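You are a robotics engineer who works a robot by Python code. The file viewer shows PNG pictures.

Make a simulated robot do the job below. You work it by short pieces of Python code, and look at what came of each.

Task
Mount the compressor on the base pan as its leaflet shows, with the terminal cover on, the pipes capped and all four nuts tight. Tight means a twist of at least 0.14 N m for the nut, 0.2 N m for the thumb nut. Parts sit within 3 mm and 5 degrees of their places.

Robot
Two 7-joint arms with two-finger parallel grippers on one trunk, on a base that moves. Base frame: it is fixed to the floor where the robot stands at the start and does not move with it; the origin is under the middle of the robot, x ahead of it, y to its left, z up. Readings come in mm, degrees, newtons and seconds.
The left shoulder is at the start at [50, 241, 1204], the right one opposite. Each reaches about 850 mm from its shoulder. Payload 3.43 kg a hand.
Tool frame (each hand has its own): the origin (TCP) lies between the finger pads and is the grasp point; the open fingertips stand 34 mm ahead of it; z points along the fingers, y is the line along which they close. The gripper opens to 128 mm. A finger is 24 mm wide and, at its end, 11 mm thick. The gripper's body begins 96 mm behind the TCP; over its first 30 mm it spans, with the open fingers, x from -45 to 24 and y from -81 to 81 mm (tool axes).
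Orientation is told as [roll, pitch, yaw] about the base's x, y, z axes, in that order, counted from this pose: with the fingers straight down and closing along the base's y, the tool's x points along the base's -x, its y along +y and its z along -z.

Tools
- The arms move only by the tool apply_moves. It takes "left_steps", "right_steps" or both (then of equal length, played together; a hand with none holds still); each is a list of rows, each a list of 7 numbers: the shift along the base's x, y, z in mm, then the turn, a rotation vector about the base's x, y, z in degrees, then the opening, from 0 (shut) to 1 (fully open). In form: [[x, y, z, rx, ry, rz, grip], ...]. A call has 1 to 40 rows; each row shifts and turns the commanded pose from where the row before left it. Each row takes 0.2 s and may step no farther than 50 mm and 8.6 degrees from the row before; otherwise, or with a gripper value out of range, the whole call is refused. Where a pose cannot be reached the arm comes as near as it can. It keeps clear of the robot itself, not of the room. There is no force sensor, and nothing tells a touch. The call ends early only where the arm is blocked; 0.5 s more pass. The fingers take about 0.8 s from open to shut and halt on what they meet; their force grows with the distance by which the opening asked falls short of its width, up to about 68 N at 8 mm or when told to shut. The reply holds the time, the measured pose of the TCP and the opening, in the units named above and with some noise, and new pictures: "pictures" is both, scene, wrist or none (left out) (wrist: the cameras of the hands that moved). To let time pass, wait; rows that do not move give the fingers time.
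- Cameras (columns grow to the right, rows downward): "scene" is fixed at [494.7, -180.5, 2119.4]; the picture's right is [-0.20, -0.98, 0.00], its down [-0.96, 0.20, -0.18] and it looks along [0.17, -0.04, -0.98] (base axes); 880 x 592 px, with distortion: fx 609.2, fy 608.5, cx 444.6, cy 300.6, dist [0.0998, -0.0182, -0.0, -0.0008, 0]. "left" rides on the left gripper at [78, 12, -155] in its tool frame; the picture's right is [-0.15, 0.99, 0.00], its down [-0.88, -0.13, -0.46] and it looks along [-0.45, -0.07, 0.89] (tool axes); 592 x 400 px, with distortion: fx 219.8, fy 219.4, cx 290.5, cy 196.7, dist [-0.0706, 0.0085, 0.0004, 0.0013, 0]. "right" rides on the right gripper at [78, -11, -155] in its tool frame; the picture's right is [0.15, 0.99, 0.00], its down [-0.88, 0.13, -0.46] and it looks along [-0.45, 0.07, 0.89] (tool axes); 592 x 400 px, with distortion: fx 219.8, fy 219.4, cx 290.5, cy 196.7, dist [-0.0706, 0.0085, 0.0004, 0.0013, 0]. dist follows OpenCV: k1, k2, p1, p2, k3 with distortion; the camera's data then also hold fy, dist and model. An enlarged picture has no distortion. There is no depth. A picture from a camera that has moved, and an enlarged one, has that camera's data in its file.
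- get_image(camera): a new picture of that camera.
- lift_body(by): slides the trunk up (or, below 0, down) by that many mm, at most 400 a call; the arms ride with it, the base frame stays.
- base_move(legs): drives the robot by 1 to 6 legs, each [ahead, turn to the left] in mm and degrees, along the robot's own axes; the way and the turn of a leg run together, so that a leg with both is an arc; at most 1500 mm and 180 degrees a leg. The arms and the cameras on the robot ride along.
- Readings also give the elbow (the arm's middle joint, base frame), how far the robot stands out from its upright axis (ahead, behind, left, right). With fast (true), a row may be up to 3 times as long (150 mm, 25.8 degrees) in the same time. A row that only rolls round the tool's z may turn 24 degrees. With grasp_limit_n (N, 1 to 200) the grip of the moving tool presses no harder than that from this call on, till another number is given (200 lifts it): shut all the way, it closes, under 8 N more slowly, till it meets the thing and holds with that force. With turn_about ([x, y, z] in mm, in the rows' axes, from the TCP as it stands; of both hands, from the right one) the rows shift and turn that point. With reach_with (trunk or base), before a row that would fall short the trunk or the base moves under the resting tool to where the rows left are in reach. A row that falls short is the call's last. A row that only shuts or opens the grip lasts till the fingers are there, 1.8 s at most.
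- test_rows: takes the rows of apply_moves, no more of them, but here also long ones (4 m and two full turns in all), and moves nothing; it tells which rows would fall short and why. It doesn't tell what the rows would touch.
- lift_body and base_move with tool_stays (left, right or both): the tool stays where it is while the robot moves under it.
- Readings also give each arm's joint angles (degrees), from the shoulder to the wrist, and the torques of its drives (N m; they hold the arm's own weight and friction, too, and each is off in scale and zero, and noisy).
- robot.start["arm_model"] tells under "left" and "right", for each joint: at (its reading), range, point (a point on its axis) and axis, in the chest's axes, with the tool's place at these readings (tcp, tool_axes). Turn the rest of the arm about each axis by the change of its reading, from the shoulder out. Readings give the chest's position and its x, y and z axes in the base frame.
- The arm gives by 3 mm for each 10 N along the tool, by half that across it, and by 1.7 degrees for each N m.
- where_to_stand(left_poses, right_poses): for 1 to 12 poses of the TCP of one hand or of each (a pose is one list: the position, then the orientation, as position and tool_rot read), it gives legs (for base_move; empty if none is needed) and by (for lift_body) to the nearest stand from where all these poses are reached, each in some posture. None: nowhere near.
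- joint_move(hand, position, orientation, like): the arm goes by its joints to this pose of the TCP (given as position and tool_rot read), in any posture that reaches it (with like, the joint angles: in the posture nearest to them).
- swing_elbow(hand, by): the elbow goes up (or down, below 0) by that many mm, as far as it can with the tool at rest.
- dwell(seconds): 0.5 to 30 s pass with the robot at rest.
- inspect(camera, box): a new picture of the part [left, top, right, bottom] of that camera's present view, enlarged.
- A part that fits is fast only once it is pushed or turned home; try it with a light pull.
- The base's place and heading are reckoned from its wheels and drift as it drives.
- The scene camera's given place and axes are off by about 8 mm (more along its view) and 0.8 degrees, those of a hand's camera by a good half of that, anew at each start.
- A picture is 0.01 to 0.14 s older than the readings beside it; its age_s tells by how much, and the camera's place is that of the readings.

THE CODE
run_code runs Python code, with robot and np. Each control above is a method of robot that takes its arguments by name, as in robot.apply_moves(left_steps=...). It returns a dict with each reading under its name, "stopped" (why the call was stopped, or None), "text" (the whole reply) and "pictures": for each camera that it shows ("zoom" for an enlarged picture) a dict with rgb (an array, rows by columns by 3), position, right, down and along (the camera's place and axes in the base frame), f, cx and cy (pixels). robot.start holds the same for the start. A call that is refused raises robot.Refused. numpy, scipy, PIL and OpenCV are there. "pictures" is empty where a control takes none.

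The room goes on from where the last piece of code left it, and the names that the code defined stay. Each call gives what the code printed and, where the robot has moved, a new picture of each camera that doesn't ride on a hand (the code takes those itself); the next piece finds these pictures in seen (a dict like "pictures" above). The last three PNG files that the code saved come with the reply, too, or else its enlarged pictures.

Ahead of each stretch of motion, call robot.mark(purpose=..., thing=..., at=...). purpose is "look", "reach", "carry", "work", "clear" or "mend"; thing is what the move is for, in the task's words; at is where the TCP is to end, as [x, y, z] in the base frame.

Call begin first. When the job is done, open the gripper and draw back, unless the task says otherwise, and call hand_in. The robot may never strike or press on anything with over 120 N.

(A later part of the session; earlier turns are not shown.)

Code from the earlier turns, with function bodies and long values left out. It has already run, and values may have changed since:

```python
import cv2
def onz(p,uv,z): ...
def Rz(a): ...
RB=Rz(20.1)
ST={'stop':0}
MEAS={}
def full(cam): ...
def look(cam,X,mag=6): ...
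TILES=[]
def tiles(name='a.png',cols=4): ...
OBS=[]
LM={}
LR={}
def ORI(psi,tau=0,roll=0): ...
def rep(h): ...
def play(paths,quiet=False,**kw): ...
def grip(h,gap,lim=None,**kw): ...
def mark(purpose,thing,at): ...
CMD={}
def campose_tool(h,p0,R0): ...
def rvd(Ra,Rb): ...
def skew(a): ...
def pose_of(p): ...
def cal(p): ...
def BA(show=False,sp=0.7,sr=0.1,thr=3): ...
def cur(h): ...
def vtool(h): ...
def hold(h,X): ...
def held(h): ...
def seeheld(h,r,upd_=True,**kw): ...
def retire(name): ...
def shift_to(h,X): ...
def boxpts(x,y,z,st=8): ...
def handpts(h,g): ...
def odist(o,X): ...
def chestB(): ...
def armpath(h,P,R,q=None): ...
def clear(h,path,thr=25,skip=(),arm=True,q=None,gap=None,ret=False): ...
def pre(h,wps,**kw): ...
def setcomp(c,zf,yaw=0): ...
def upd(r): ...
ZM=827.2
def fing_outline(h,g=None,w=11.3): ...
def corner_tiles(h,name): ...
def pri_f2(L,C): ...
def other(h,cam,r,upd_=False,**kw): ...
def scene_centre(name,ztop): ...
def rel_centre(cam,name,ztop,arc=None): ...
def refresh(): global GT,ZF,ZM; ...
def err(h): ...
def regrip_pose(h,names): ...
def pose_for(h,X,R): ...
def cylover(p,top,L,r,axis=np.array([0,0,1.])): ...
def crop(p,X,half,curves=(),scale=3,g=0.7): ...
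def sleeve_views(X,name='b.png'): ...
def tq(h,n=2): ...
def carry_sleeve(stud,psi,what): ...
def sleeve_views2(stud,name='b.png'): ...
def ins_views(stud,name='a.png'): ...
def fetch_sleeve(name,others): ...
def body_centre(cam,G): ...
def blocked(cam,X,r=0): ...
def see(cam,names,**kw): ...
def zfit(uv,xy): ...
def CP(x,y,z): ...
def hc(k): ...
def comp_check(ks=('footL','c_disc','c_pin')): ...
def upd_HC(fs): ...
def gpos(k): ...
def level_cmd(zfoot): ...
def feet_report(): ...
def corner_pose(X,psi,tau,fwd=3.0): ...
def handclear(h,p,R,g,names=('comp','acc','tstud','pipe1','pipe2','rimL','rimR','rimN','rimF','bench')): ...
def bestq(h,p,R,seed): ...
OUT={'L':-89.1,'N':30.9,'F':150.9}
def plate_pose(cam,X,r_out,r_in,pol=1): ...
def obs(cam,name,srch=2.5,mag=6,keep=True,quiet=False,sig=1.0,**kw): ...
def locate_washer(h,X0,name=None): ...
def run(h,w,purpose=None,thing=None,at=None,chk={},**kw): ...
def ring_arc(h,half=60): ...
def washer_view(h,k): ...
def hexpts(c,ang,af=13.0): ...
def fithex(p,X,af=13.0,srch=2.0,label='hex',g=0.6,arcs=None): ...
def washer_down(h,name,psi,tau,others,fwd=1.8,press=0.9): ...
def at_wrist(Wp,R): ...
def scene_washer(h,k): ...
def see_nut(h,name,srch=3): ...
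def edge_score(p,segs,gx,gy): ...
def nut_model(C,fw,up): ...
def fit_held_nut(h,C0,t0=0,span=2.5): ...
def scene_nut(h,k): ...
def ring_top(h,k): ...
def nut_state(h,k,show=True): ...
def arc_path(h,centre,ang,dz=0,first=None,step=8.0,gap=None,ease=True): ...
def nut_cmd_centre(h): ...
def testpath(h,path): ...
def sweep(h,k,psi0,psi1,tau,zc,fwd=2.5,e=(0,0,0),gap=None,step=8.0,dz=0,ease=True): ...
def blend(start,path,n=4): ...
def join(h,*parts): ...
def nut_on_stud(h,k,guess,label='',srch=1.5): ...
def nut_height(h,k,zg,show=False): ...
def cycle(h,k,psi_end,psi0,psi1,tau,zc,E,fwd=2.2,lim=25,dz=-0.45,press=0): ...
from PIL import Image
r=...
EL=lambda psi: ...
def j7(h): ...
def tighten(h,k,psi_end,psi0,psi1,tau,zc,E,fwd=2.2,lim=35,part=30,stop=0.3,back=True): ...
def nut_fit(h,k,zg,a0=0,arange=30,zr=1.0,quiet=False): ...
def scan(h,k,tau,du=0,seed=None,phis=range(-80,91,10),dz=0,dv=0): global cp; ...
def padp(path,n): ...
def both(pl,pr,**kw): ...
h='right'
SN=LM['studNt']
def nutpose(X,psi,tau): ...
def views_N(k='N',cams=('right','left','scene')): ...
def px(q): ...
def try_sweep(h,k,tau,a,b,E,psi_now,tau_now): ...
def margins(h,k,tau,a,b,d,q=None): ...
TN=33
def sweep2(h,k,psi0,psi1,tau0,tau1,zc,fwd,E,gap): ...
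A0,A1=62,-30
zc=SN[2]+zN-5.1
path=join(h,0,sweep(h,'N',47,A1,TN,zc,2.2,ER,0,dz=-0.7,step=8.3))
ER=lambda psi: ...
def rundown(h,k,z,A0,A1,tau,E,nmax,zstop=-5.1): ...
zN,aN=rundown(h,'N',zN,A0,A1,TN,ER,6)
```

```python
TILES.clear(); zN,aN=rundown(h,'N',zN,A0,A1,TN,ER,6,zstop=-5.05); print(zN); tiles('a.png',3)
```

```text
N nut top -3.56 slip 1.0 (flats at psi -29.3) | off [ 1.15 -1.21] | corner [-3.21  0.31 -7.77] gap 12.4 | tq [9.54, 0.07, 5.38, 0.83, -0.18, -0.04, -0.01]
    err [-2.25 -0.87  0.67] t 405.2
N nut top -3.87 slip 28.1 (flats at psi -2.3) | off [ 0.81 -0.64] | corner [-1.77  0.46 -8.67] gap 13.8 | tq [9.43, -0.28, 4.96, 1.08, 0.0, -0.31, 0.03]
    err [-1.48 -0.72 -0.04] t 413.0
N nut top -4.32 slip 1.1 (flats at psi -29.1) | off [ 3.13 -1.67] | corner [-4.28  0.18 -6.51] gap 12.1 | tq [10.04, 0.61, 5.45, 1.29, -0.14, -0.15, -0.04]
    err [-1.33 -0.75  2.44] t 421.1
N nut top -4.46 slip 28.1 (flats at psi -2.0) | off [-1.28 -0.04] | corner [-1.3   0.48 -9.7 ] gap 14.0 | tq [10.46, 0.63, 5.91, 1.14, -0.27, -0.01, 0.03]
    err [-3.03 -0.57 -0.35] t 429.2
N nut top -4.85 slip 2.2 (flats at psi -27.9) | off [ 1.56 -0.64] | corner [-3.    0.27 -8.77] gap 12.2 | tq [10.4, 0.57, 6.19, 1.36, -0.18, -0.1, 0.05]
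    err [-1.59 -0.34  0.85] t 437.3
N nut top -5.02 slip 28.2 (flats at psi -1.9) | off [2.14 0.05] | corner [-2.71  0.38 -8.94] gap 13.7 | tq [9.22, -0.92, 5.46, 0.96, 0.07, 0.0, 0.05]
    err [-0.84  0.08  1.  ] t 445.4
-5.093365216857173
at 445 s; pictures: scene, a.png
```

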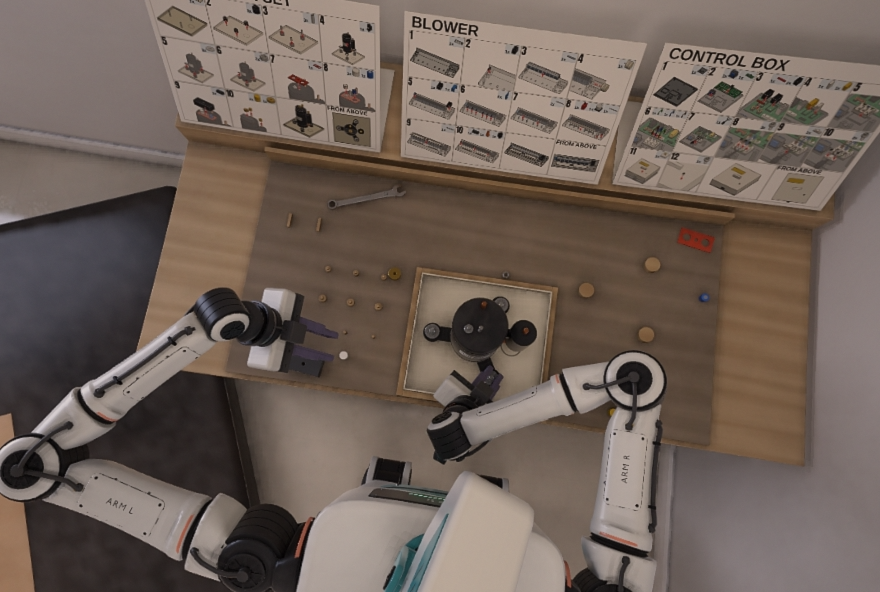

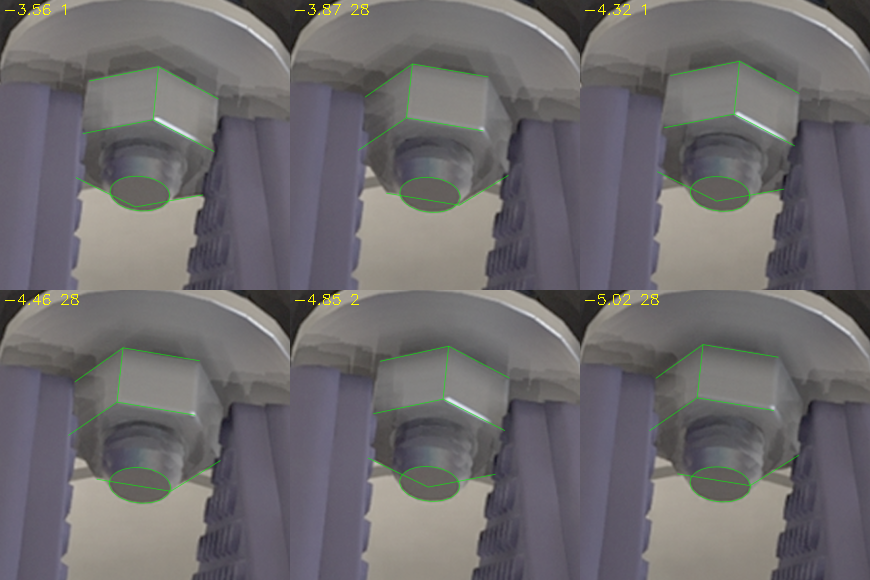

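```python
ER=lambda psi: np.array([-2.2,-0.4,np.interp(psi,[-30,62],[0.6,0.0])])
TILES.clear(); cycle(h,'N',A1,58,-28,TN,SN[2]-11.0,ER,dz=-0.1,lim=35)
zN,sl,aN=nut_fit(h,'N',-5.38,0,8,0.4); print(err(h)); tiles('a.png',3)
```

```text
N nut top -5.39 slip 1.4 (flats at psi -27.1) | off [-0.1  -0.38] | corner [ -1.46   0.39 -11.45] gap 12.1 | tq [9.67, -0.69, 4.74, 0.65, 0.0, -0.22, -0.12]
[-1.62 -0.69  0.2 ]
at 453 s; pictures: scene, a.png
```

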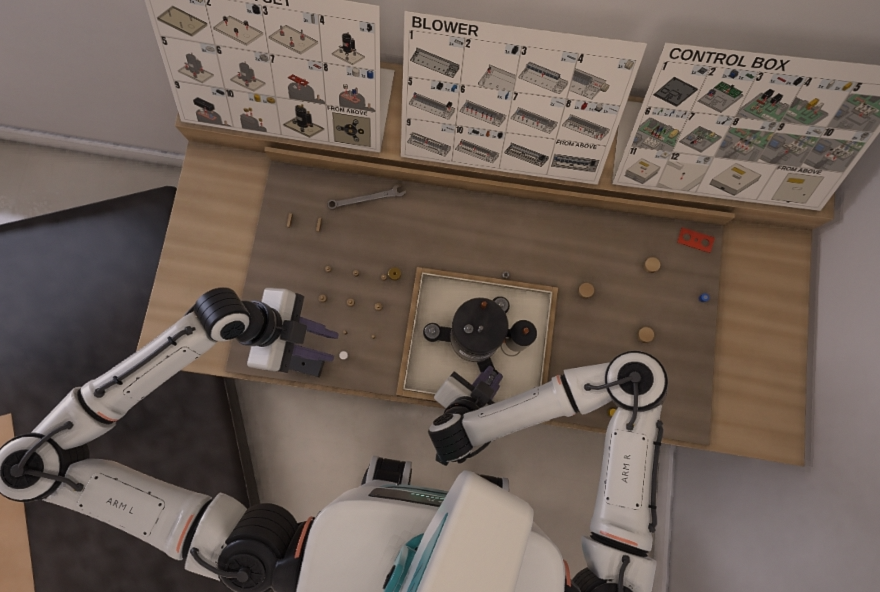

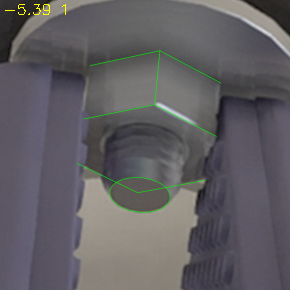

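```python
def tighten(h,k,psi_end,psi0,parts,tau,zc,E,fwd=2.4,lim=50,stop=0.3,back=True):
    name='nut on the %s stud'%{'L':'left','N':'near','F':'far'}[k]; a=psi0; sg=1 if h=='right' else -1
    for i,part in enumerate(parts):
        b=a-part; st=sweep(h,k,a,b,tau,zc,fwd,E,0,step=8.3,ease=False)
        path=join(h,21,sweep(h,k,psi_end,psi0,tau,zc,fwd,E,21,step=8.3),0,st) if (i==0 and back) else join(h,st)
        assert testpath(h,path); mark('work',name,path[0][-1]); play({h:path},quiet=True,grasp_limit_n=lim)
        a=b; z,sl,an=nut_fit(h,k,-5.6,4,12,0.4)
        if sg*j7(h)>stop or MEAS[h][2]<10.5 or sl>8: break
    return a
TILES.clear(); psiN=tighten(h,'N',-28,33,[30,11,11,11],TN,SN[2]-11.0,ER); print(psiN,err(h)); tiles('a.png',4)
```

```text
N nut top -5.25 slip 0.6 (flats at psi 3.5) | off [ 0.34 -0.37] | corner [ -2.26   0.34 -11.41] gap 12.0 | tq [9.63, -0.08, 5.73, 1.83, -0.2, 0.04, -0.01]
N nut top -5.60 slip -1.1 (flats at psi -9.3) | off [ 1.32 -0.09] | corner [ -2.96   0.29 -10.87] gap 12.0 | tq [10.13, -0.28, 6.17, 1.56, -0.38, 0.18, 0.02]
N nut top -5.60 slip 1.8 (flats at psi -17.5) | off [ 0.04 -0.61] | corner [ -2.44   0.37 -11.3 ] gap 12.0 | tq [9.74, -1.44, 5.92, 1.28, -0.05, -0.11, -0.02]
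N nut top -5.61 slip -11.1 (flats at psi -41.1) | off [-1.32  0.17] | corner [ -1.05   0.46 -12.28] gap 12.0 | tq [10.58, -0.18, 6.28, 0.79, -0.49, 0.12, 0.0]
-30 [-2.07 -0.32 -0.68]
at 461 s; pictures: scene, a.png
```

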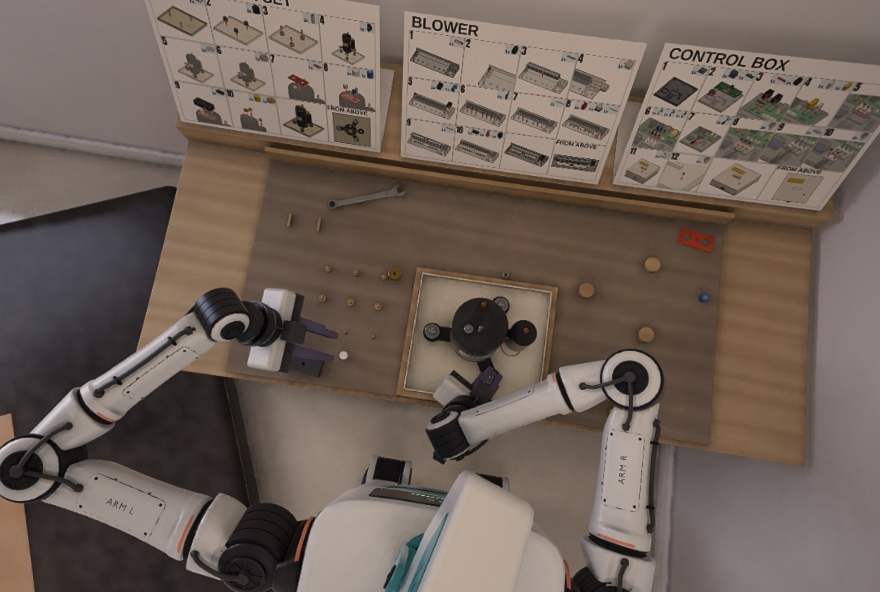

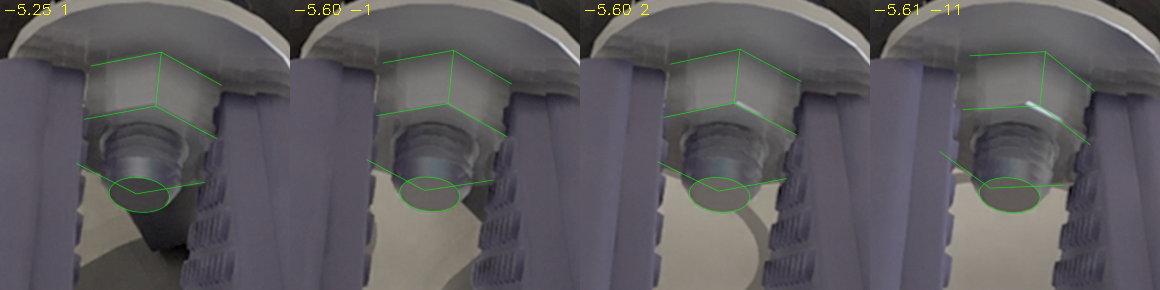

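```python
TILES.clear(); psiN=tighten(h,'N',-30,30.5,[15,12,11,11,11],TN,SN[2]-10.8,ER); print(psiN,err(h)); tiles('a.png',4)
```

```text
N nut top -5.12 slip 7.5 (flats at psi 23.1) | off [-0.23 -0.38] | corner [ -2.07   0.36 -11.61] gap 12.0 | tq [9.46, 0.65, 5.61, 2.22, -0.34, -0.02, 0.13]
N nut top -5.25 slip -9.2 (flats at psi -5.7) | off [ 1.34 -0.45] | corner [ -3.68   0.22 -10.48] gap 12.0 | tq [9.96, -0.53, 5.98, 1.7, -0.42, -0.03, 0.09]
N nut top -5.12 slip -17.1 (flats at psi -24.7) | off [ 0.07 -0.39] | corner [ -1.68   0.37 -11.79] gap 12.1 | tq [10.55, 0.68, 5.67, 1.35, -0.2, 0.36, 0.12]
N nut top -5.28 slip -12.2 (flats at psi -30.5) | off [0.66 1.05] | corner [ -3.52   0.29 -10.57] gap 12.2 | tq [10.54, 0.53, 6.3, 1.34, -0.43, 0.11, 0.15]
N nut top -5.76 slip 3.2 (flats at psi -26.4) | off [-0.98  0.68] | corner [ -1.54   0.33 -11.88] gap 12.2 | tq [9.33, -0.47, 6.03, 1.11, 0.09, -0.06, 0.12]
-29.5 [-2.23  0.39 -0.5 ]
at 473 s; pictures: scene, a.png
```

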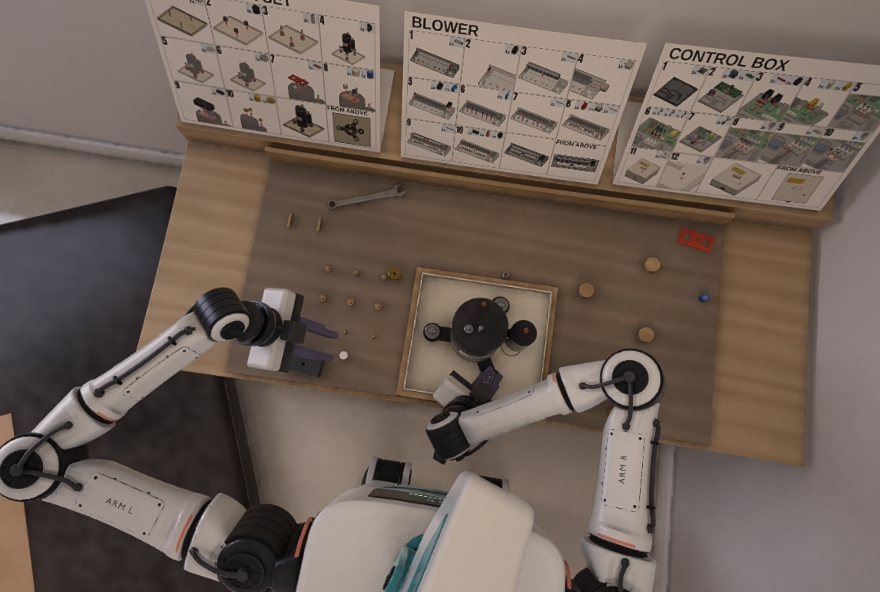

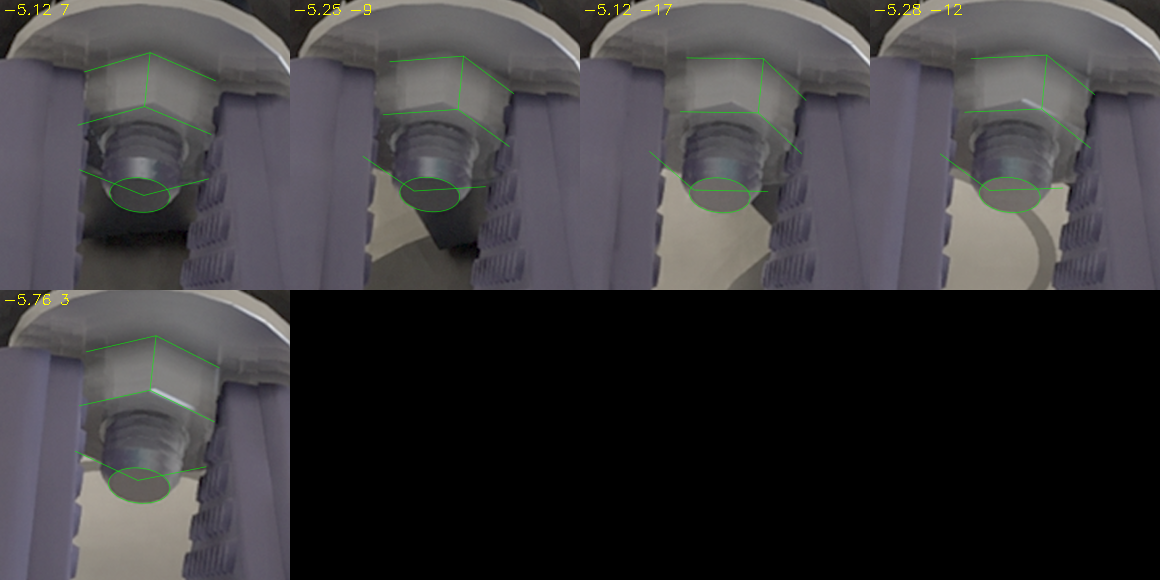

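```python
TILES.clear(); psiN=tighten(h,'N',-29.5,31.5,[12,12,12,12,12],TN,SN[2]-10.8,ER); print(psiN,err(h)); tiles('a.png',4)
p=look(h,SN-[0,0,7],6); Image.fromarray(crop(p,SN-[0,0,7],150,[],2,0.55)).save('b.png')
```

```text
N nut top -5.19 slip -7.9 (flats at psi 12.1) | off [ 1.17 -1.26] | corner [ -3.41   0.25 -10.29] gap 12.7 | tq [10.34, 0.7, 5.24, 2.32, -0.37, -0.1, 0.19]
N nut top -5.10 slip -3.4 (flats at psi 4.4) | off [ 1.24 -0.09] | corner [ -3.76   0.17 -10.01] gap 12.9 | tq [10.18, 0.58, 5.86, 1.39, -0.29, 0.23, 0.15]
N nut top -5.83 slip 13.5 (flats at psi 9.2) | off [0.55 0.49] | corner [ -3.4    0.2  -10.47] gap 13.5 | tq [10.25, 1.86, 5.53, 1.25, -0.23, 0.41, 0.13]
-4.5 [-2.64  0.43  0.76]
at 480 s; pictures: scene, a.png, b.png
```

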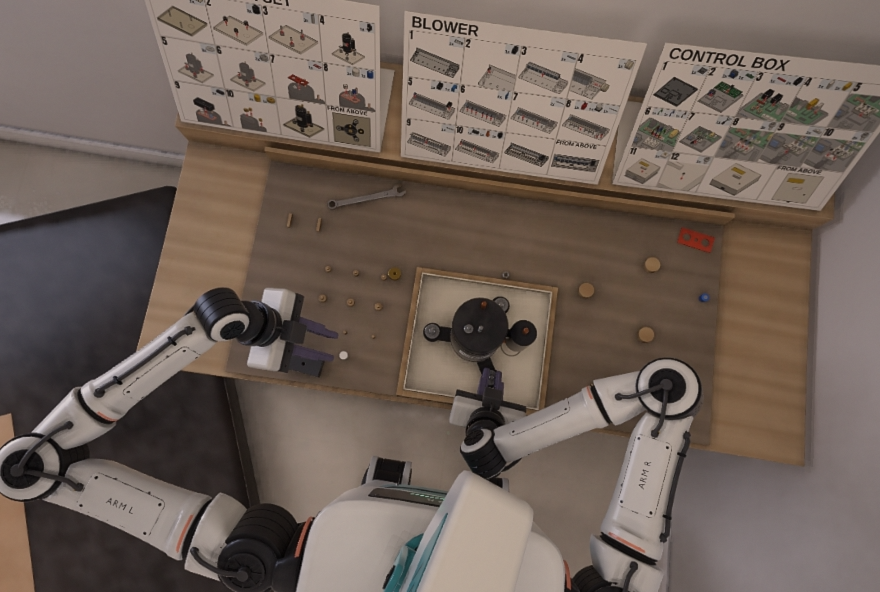

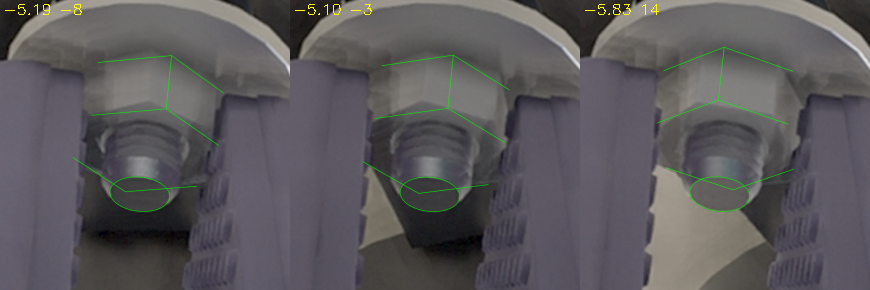

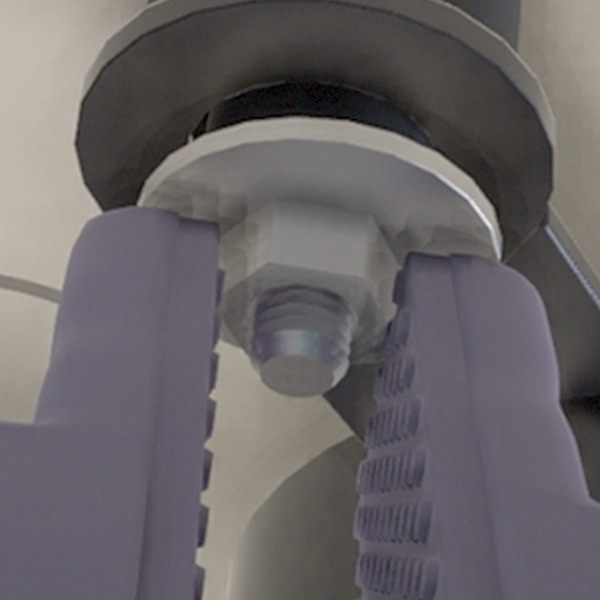

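```python
TILES.clear(); z,sl,aN=nut_fit(h,'N',-5.85,27,9,0.3)
back=sweep(h,'N',psiN,aN+1,TN,SN[2]-11.2,1.4,ER,21,step=8.3); path=join(h,21,back); assert testpath(h,path)
mark('work','nut on the near stud',path[0][-1]); play({h:path},quiet=True,grasp_limit_n=200)
nut_fit(h,'N',-5.85,0,6,0.3); print(err(h)); tiles('a.png',3)
p=look(h,SN-[0,0,7],6); Image.fromarray(crop(p,SN-[0,0,7],150,[],2,0.55)).save('b.png')
```

```text
N nut top -5.75 slip 29.5 (flats at psi 25.1) | off [0.54 0.48] | corner [ -3.4    0.2  -10.47] gap 13.5 | tq [10.25, 1.86, 5.53, 1.25, -0.23, 0.41, 0.13]
N nut top -5.96 slip 0.9 (flats at psi 26.9) | off [2.36 1.64] | corner [-4.36  0.64 -9.29] gap 20.6 | tq [10.56, 0.63, 5.32, 2.06, -0.35, 0.08, -0.02]
[-2.98  0.48  2.1 ]
at 482 s; pictures: scene, a.png, b.png
```

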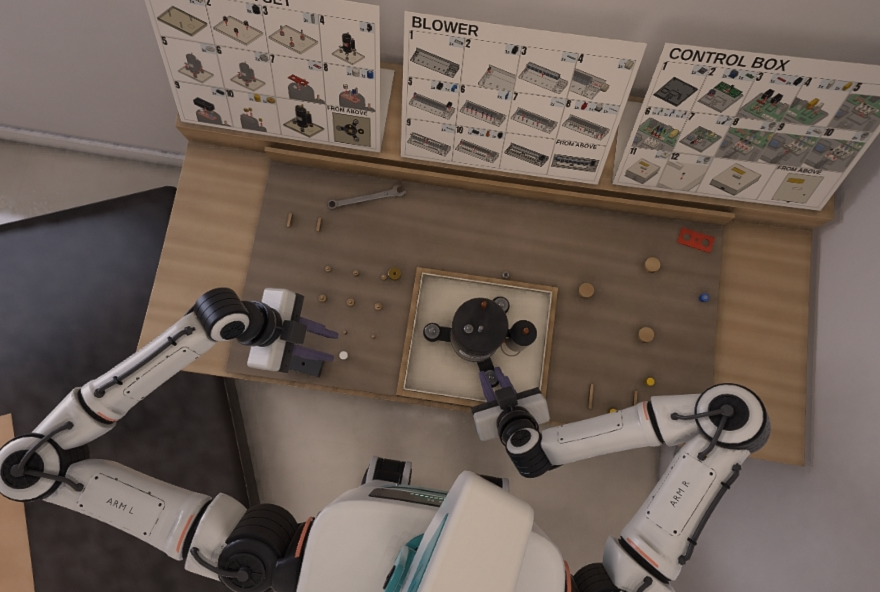

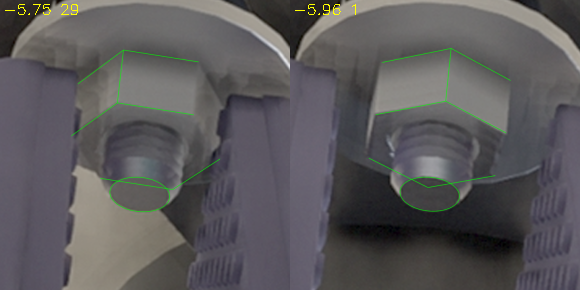

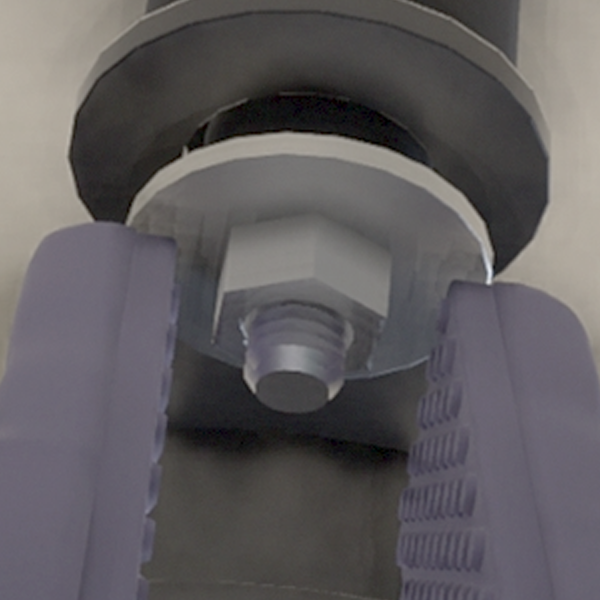

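```python
TILES.clear(); mark('work','nut on the near stud',CMD[h][0]); play({h:join(h,0)},quiet=True,grasp_limit_n=62)
nut_fit(h,'N',-5.85,0,3,0.2)
for i in range(2):
    path=arc_path(h,SN-ER(20),-6,dz=-0.4,ease=False); play({h:path},quiet=True)
    z,sl,a=nut_fit(h,'N',-5.85,4,6,0.2); print(err(h),rvd(MEAS[h][1],CMD[h][1]))
    if j7(h)>0.27: break
tiles('a.png',3)
p=look(h,SN-[0,0,7],6); Image.fromarray(crop(p,SN-[0,0,7],150,[],2,0.55)).save('b.png')
```

```text
N nut top -5.96 slip 1.1 (flats at psi 26.8) | off [0.4 1.4] | corner [ -3.29   0.31 -10.15] gap 12.0 | tq [10.13, -0.55, 5.64, 2.06, -0.51, 0.02, -0.07]
N nut top -5.95 slip 7.0 (flats at psi 27.6) | off [ 1.1  -0.22] | corner [ -2.42   0.29 -10.49] gap 12.1 | tq [10.03, -0.61, 5.94, 2.43, -0.37, -0.24, 0.27]
[-2.39 -0.63  1.3 ] [-0.4  -0.36  0.67]
N nut top -5.97 slip 12.6 (flats at psi 27.3) | off [0.36 0.61] | corner [ -1.51   0.23 -11.09] gap 11.8 | tq [9.48, -0.3, 4.95, 2.12, -0.09, -0.12, 0.23]
[-2.3   0.41  1.07] [-0.17 -0.35  0.74]
at 489 s; pictures: scene, a.png, b.png
```

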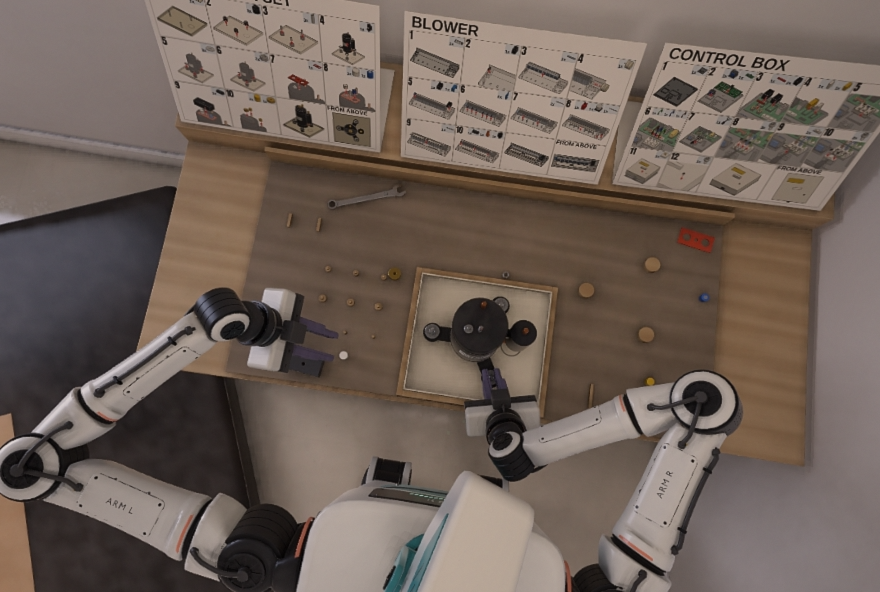

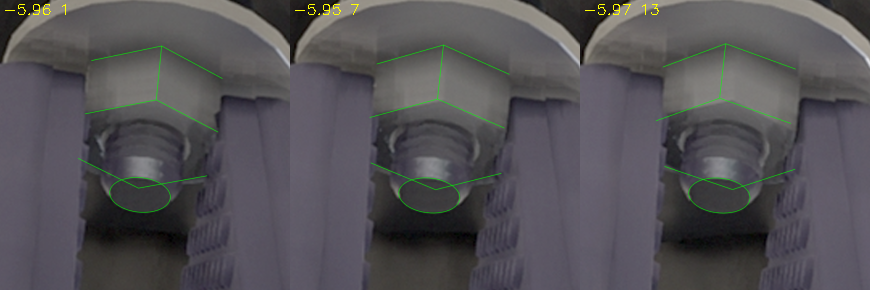

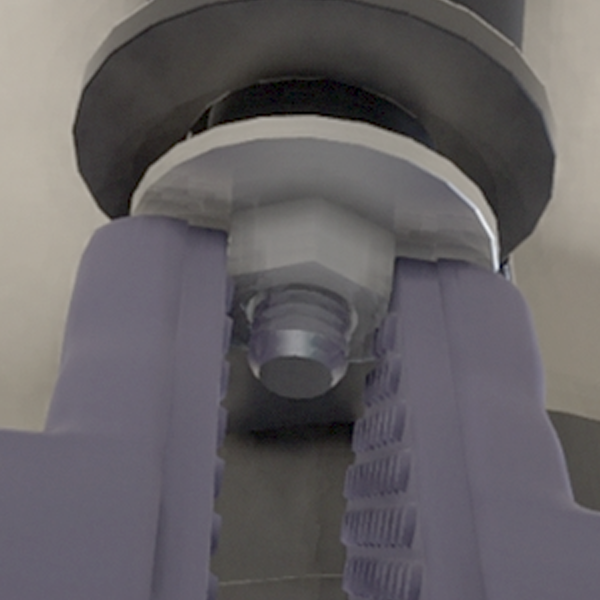

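```python
N2=LM['nut2']; SF=LM['studFt']; cp0,cR=chestB(); cp=cp0+[80,0,0]
for tau,fwd in ((8,14),(11,13.5),(14,13),(17,12.5)):
    o=[]
    for psi in (160,170,180,190,199):
        p,R=corner_pose([N2[0],N2[1],ZM+0.5],psi,tau,fwd)
        o.append('%d: %.1f/%.0f'%(psi,handclear('right',p,R,20,names=('rimF','frameF')),handclear('right',p,R,20,names=('comp','acc','pipe1','pipe2','rail','leaflet'))))
    print('pick tau',tau,'grip height %.1f'%(6.0-fwd*np.tan(np.radians(tau))),' | '.join(o))
    o=[]
    for phi in range(-20,61,10):
        p,R=corner_pose([SF[0],SF[1],SF[2]-6.5],OUT['F']+phi,tau,fwd)
        o.append('%d: %.0f'%(phi,handclear('right',p,R,20,names=('comp','acc','pipe1','pipe2','tstud'))))
    print('   place',' | '.join(o))
cp=cp0.copy()
for du in (70,85,100): margins(h,'F',40,231,111,np.array([du,0,0]),q=[86.8,6.0,-93.5,46.5,-83.7,90.3,50.4])
tiles('a.png')
```

```text
pick tau 8 grip height 4.0 160: -3.7/81 | 170: -0.5/81 | 180: 3.0/75 | 190: -0.5/64 | 199: -3.4/52
   place -20: -17 | -10: -12 | 0: 1 | 10: 11 | 20: 7 | 30: 1 | 40: -8 | 50: -19 | 60: -32
pick tau 11 grip height 3.4 160: -3.9/88 | 170: -0.8/88 | 180: 2.7/82 | 190: -0.8/71 | 199: -3.7/59
   place -20: -14 | -10: -5 | 0: 7 | 10: 18 | 20: 14 | 30: 7 | 40: -2 | 50: -13 | 60: -25
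pick tau 14 grip height 2.8 160: -4.2/92 | 170: -1.1/91 | 180: 2.5/88 | 190: -1.1/78 | 199: -3.9/65
   place -20: -12 | -10: 1 | 0: 14 | 10: 25 | 20: 21 | 30: 14 | 40: 5 | 50: -6 | 60: -18
pick tau 17 grip height 2.2 160: -4.3/83 | 170: -1.2/81 | 180: 2.3/84 | 190: -1.2/85 | 199: -4.0/72
   place -20: -6 | -10: 8 | 0: 21 | 10: 26 | 20: 22 | 30: 19 | 40: 12 | 50: 1 | 60: -12
tau 40 (231, 111) [70  0  0] err 0.0 min [  71.  -16. -117.   24.  -72.   66.   -2.] max [ 86.  41. -84.  89. -50. 114. 107.]
tau 40 (231, 111) [85  0  0] err 0.0 min [  70.  -13. -118.   37.  -69.   64.    3.] max [ 88.  43. -84.  93. -51. 111. 109.]
tau 40 (231, 111) [100   0   0] err 0.0 min [  70.  -11. -119.   45.  -68.   63.    7.] max [ 89.  45. -84.  97. -51. 108. 111.]
at 489 s; pictures: none, as the robot has not moved
```

```python
pR,RR_,_=CMD[h]
w=[(pR-RR_[:,2]*14+[0,0,20],RR_,22,20),([610,-175,945],ORI(5,24),22),([650,-262,955],ORI(-25,12),22),([700,-285,955],ORI(-60,6),22)]
pre(h,w); mark('clear','nut on the near stud',w[-1][0])
play({h:join(h,22)},quiet=True,grasp_limit_n=200); run(h,w)
TILES.clear()
for cam in ('left','scene'):
    p=look(cam,SN-[0,0,6],6 if cam!='scene' else 8); TILES.append(cv2.resize(crop(p,SN-[0,0,6],90,[],4,0.6),(290,290),interpolation=cv2.INTER_AREA))
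tiles('a.png'); print(ST['r']['stands out'],ST['r']['robot x, y, heading'])
```

```text
near: fing-wN -0.2@0, fing-studN 6.7@0, fing-ftN 8.8@0, fing-gN 10.5@0, fing-comp 12.3@0 of 14
  ik err 13.1 margin 0 end q [ 111   51 -119  113  -88   77  -61]
14 rows: right hand would fall short: row 3, 4 (row 3: joint 4 at its end (1 is at the shoulder); short by 10.0 mm and 1.0 degrees; another posture of the arm reaches the last pose; with reach_with the robot looks for a place from which the rows are in reach)
near: fing-wN -0.2@0, fing-studN 6.7@0, fing-ftN 8.8@0, fing-gN 10.5@0, fing-comp 12.3@0 of 14
  ik err 12.6 margin 0 end q [ 111   51 -119  113  -88   77  -61]
14 rows: right hand would fall short: row 3, 4 (row 3: joint 4 at its end (1 is at the shoulder); short by 10.0 mm and 1.0 degrees; another posture of the arm reaches the last pose; with reach_with the robot looks for a place from which the rows are in reach)
Traceback (most recent call last):
  File "code152", line 4, in <module>
    play({h:join(h,22)},quiet=True,grasp_limit_n=200); run(h,w)
                                                       ~~~^^^^^
  File "code89", line 3, in run
    t=pre(h,w,**chk); assert 'every row is in reach' in t['text']
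                             ^^^^^^^^^^^^^^^^^^^^^^^^^^^^^^^^^^^^
AssertionError
at 494 s; pictures: scene
```

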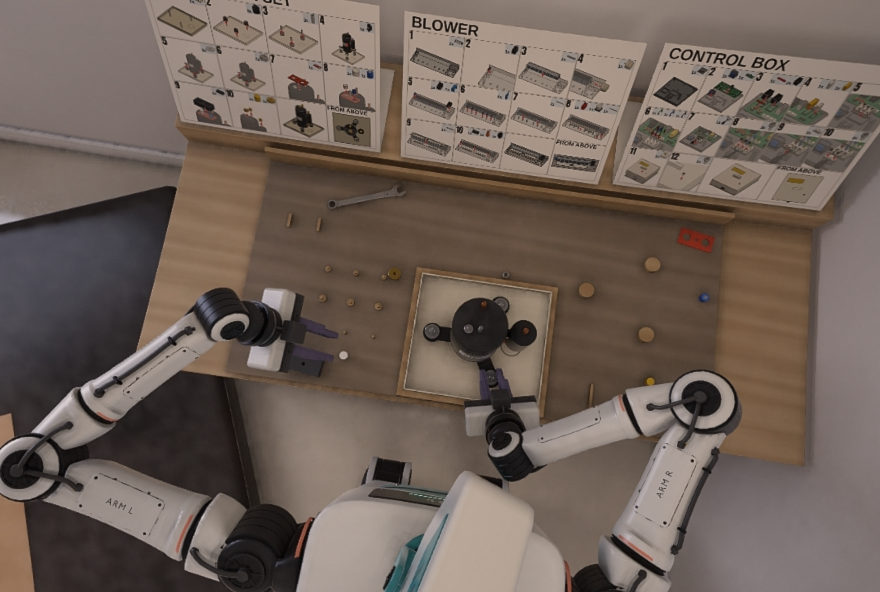

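```python
p1,R1=corner_pose([SN[0],SN[1]-3,SN[2]+12],16,26,4)
w=[(p1,R1,22,14),([603,-150,940],ORI(14,13),22),([625,-240,950],ORI(0,5),22),([700,-285,955],ORI(-45,4),22)]
run(h,w)
TILES.clear()
for cam in ('left','scene'):
    p=look(cam,SN-[0,0,6],6 if cam!='scene' else 8); TILES.append(cv2.resize(crop(p,SN-[0,0,6],90,[],4,0.6),(290,290),interpolation=cv2.INTER_AREA))
tiles('a.png'); print(ST['r']['stands out'],ST['r']['robot x, y, heading'])
```

```text
near: fing-wN -0.2@0, fing-studN 5.1@2, fing-ftN 8.8@0, fing-gN 10.5@0, fing-comp 12.3@0 of 14
  ik err 0.0 margin 4 end q [ 115   51 -124  113  -85   72  -78]
14 rows: every row is in reach
right tcp [ 698.58 -283.81  955.7 ] tip [ 700.14 -285.36  921.77] rpy [  0.   -3.7 -44.9] gap 21.6 | meas-cmd [-1.42  1.19  0.7 ] [0.21 0.21 0.1 ] q [ 114   52 -122  113  -85   74  -78] chest z 1202.1
[490.0, 280.0, 607.0, 546.0] [242.5, -114.2, -20.2]
at 497 s; pictures: scene, a.png
```

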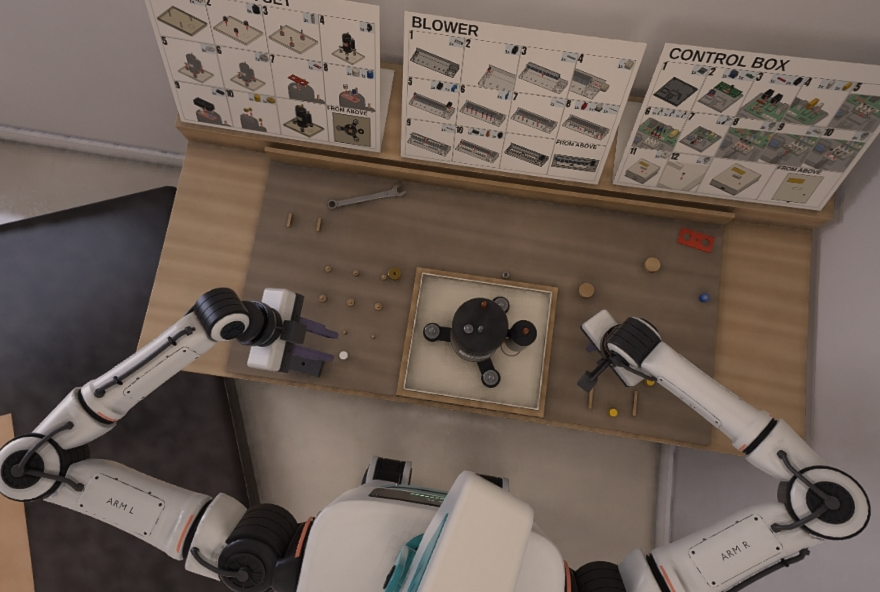

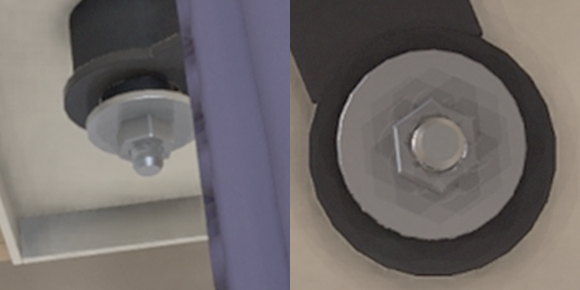

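```python
TILES.clear()
see('left',['white','thumb','studLt','studNt']); see('right',['cap1','cap2','blue']); BA(); tiles('b.png')
o0=np.array(ST['r']['robot x, y, heading']); n_old=len(OBS)
mark('reach','nut',[865,-93,870])
r=robot.base_move(legs=[[90,0]]); upd(r); print(r['text'][:600])
o1=np.array(r['robot x, y, heading']); dth=o1[2]-o0[2]; c0=RB@np.r_[o0[:2],0]; c1=RB@np.r_[o1[:2],0]
for hh in ('left','right'):
    p,R,g=CMD[hh]; CMD[hh]=(c1+Rz(dth)@(p-c0),Rz(dth)@R,g); print(hh,MEAS[hh][0]-CMD[hh][0])
print(c1-c0,dth)
TILES.clear(); see('left',['white','thumb','studLt','studFt']); see('right',['cap1','cap2','blue'])
for o in OBS[n_old:]: print(o['p']['cam'],o['name'],onz(cal(o['p']),o['uv'],LM[o['name']][2])-LM[o['name']])
tiles('a.png')
```

```text
Traceback (most recent call last):
  File "code154", line 2, in <module>
    see('left',['white','thumb','studLt','studNt']); see('right',['cap1','cap2','blue']); BA(); tiles('b.png')
                                                     ~~~^^^^^^^^^^^^^^^^^^^^^^^^^^^^^^^^
  File "code66", line 13, in see
    if blocked(cam,LM[k],LR[k][0]): print(k,'hidden'); continue
                         ~~^^^
KeyError: 'blue'
at 497 s; pictures: 1208_zoom.png, 1210_zoom.png, 1211_zoom.png
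```

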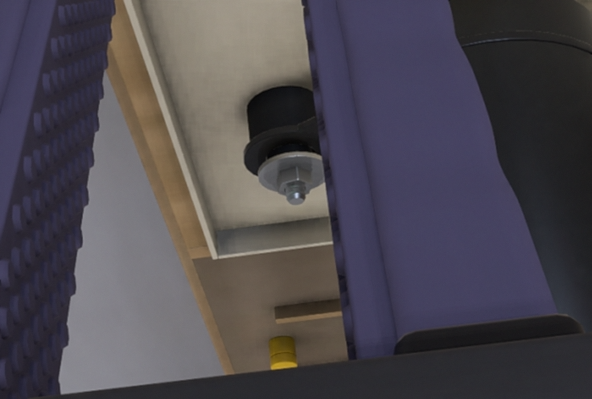

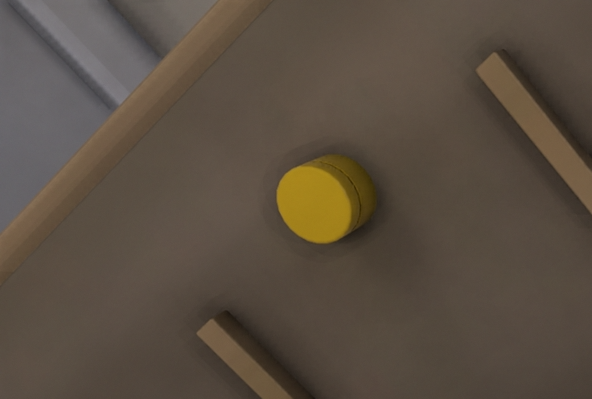

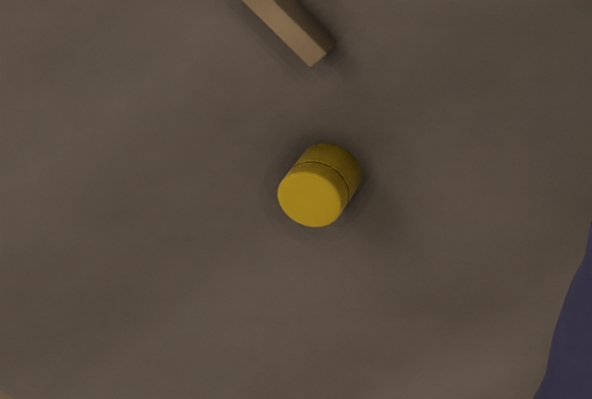

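```python
BA(); TILES.clear(); print({k:(LM[k],LR.get(k)) for k in ('white','thumb','cap1','cap2','cover')})
o0=np.array(ST['r']['robot x, y, heading']); n_old=len(OBS)
mark('reach','nut',[865,-93,870])
r=robot.base_move(legs=[[90,0]]); upd(r); print(r['text'][:600])
o1=np.array(r['robot x, y, heading']); dth=o1[2]-o0[2]; c0=RB@np.r_[o0[:2],0]; c1=RB@np.r_[o1[:2],0]
for hh in ('left','right'):
    p,R,g=CMD[hh]; CMD[hh]=(c1+Rz(dth)@(p-c0),Rz(dth)@R,g); print(hh,MEAS[hh][0]-CMD[hh][0])
print(c1-c0,dth)
TILES.clear(); see('left',['white','thumb','studLt','studFt']); see('right',['cap1','cap2'])
for o in OBS[n_old:]: print(o['p']['cam'],o['name'],onz(cal(o['p']),o['uv'],LM[o['name']][2])-LM[o['name']])
tiles('a.png')
```

```text
BA rms 0.24 n 301 
{'white': (array([623.07, 215.91, 844.92]), (8.4, {'pol': 1, 'dr': 0.04})), 'thumb': (array([813.09, 142.36, 844.24]), (3.28, {'dr': 0.05})), 'cap1': (array([ 598.03, -349.75,  846.95]), (8, {})), 'cap2': (array([ 673.12, -417.45,  846.95]), (8, {})), 'cover': (array([592.26, 291.74, 854.19]), (3.7, {'pol': -1}))}
time: 499.7
left_position: [677.2, -1.6, 1023.4]
left_tool_rot: [0.1, -24.8, -110.1]
left_finger_gap: 29.9
left_joint angles: [113.1, 79.4, -108.0, 122.3, 114.8, -75.3, -49.8]
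left_joint torques: [4.59, -2.39, 7.7, -0.29, 0.39, 0.21, 0.03]
left_elbow: [553.9, 346.0, 1225.7]
right_position: [570.1, -511.8, 955.9]
right_tool_rot: [0.0, -3.7, -64.9]
right_finger_gap: 21.6
right_joint angles: [113.8, 52.0, -121.7, 112.9, -85.0, 73.8, -78.5]
right_joint torques: [11.34, -2.92, 7.22, -1.33, -0.04, -0.03, -0.02]
right_elbow: [315.3, -648.0, 1274.9]
trunk travel left (down, up): [-374.0, 27.0]
robot x
left [5.07 7.47 2.73]
right [2.92 6.5  0.9 ]
[ 8.34 -6.21  0.  ] 0.0
studLt hidden
left white [ 0.19 -0.98  0.  ]
left thumb [-0.29 -0.72  0.  ]
left studFt [-0.18 -0.4   0.  ]
right cap1 [ 0.33 -0.21  0.  ]
right cap2 [0.48 0.09 0.  ]
at 500 s; pictures: scene, a.png
```

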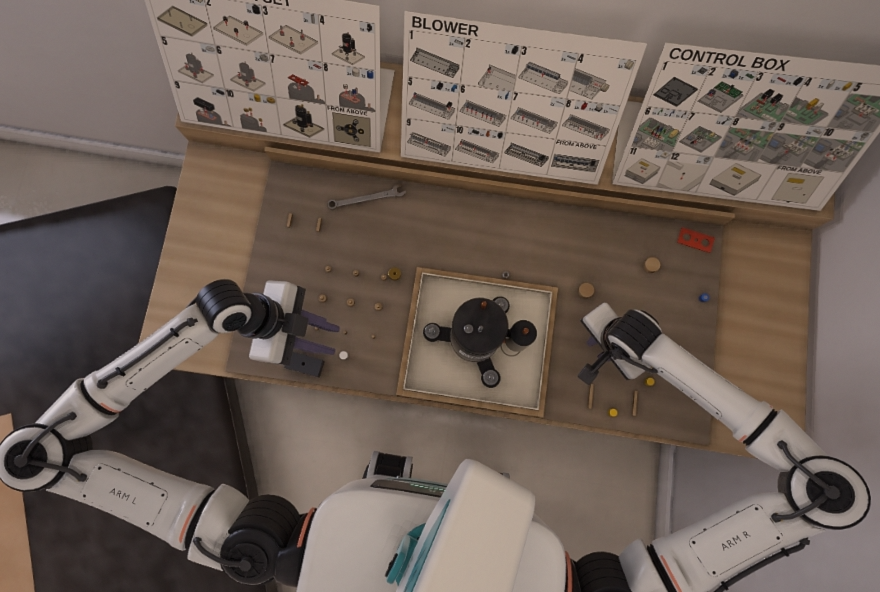

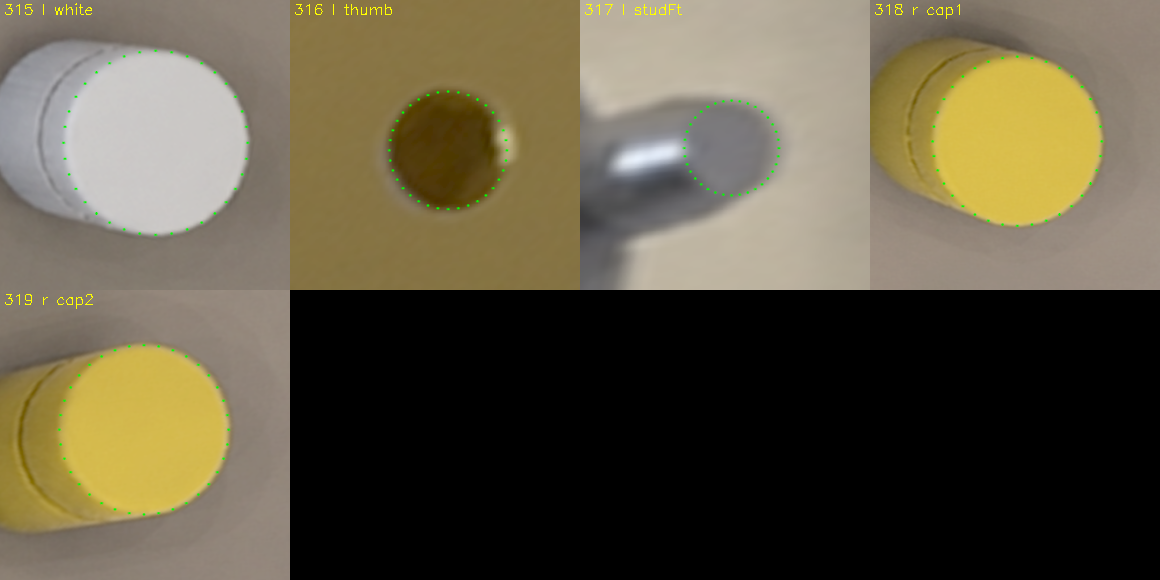

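```python
print(r['stopped']); print(r['text'][560:])
Image.fromarray(full('left')['rgb']).resize((1184,800)).save('a.png'); Image.fromarray(full('right')['rgb']).resize((1184,800)).save('b.png')
```

```text
stopped in leg 1: the robot was blocked (the scanner: something stands in the base's way); the commanded pose is now the measured one
 left (down, up): [-374.0, 27.0]
robot x, y, heading: [248.2, -122.9, -20.2]
stands out: [490.0, 280.0, 607.0, 546.0]
chest position: [254.0, -119.8, 1202.9]
chest axes: [[0.9394, -0.3429, 0.0], [0.3429, 0.9394, 0.0], [0.0, 0.0, 1.0]]
stopped in leg 1: the robot was blocked (the scanner: something stands in the base's way); the commanded pose is now the measured one
at 500 s; pictures: a.png, b.png
```

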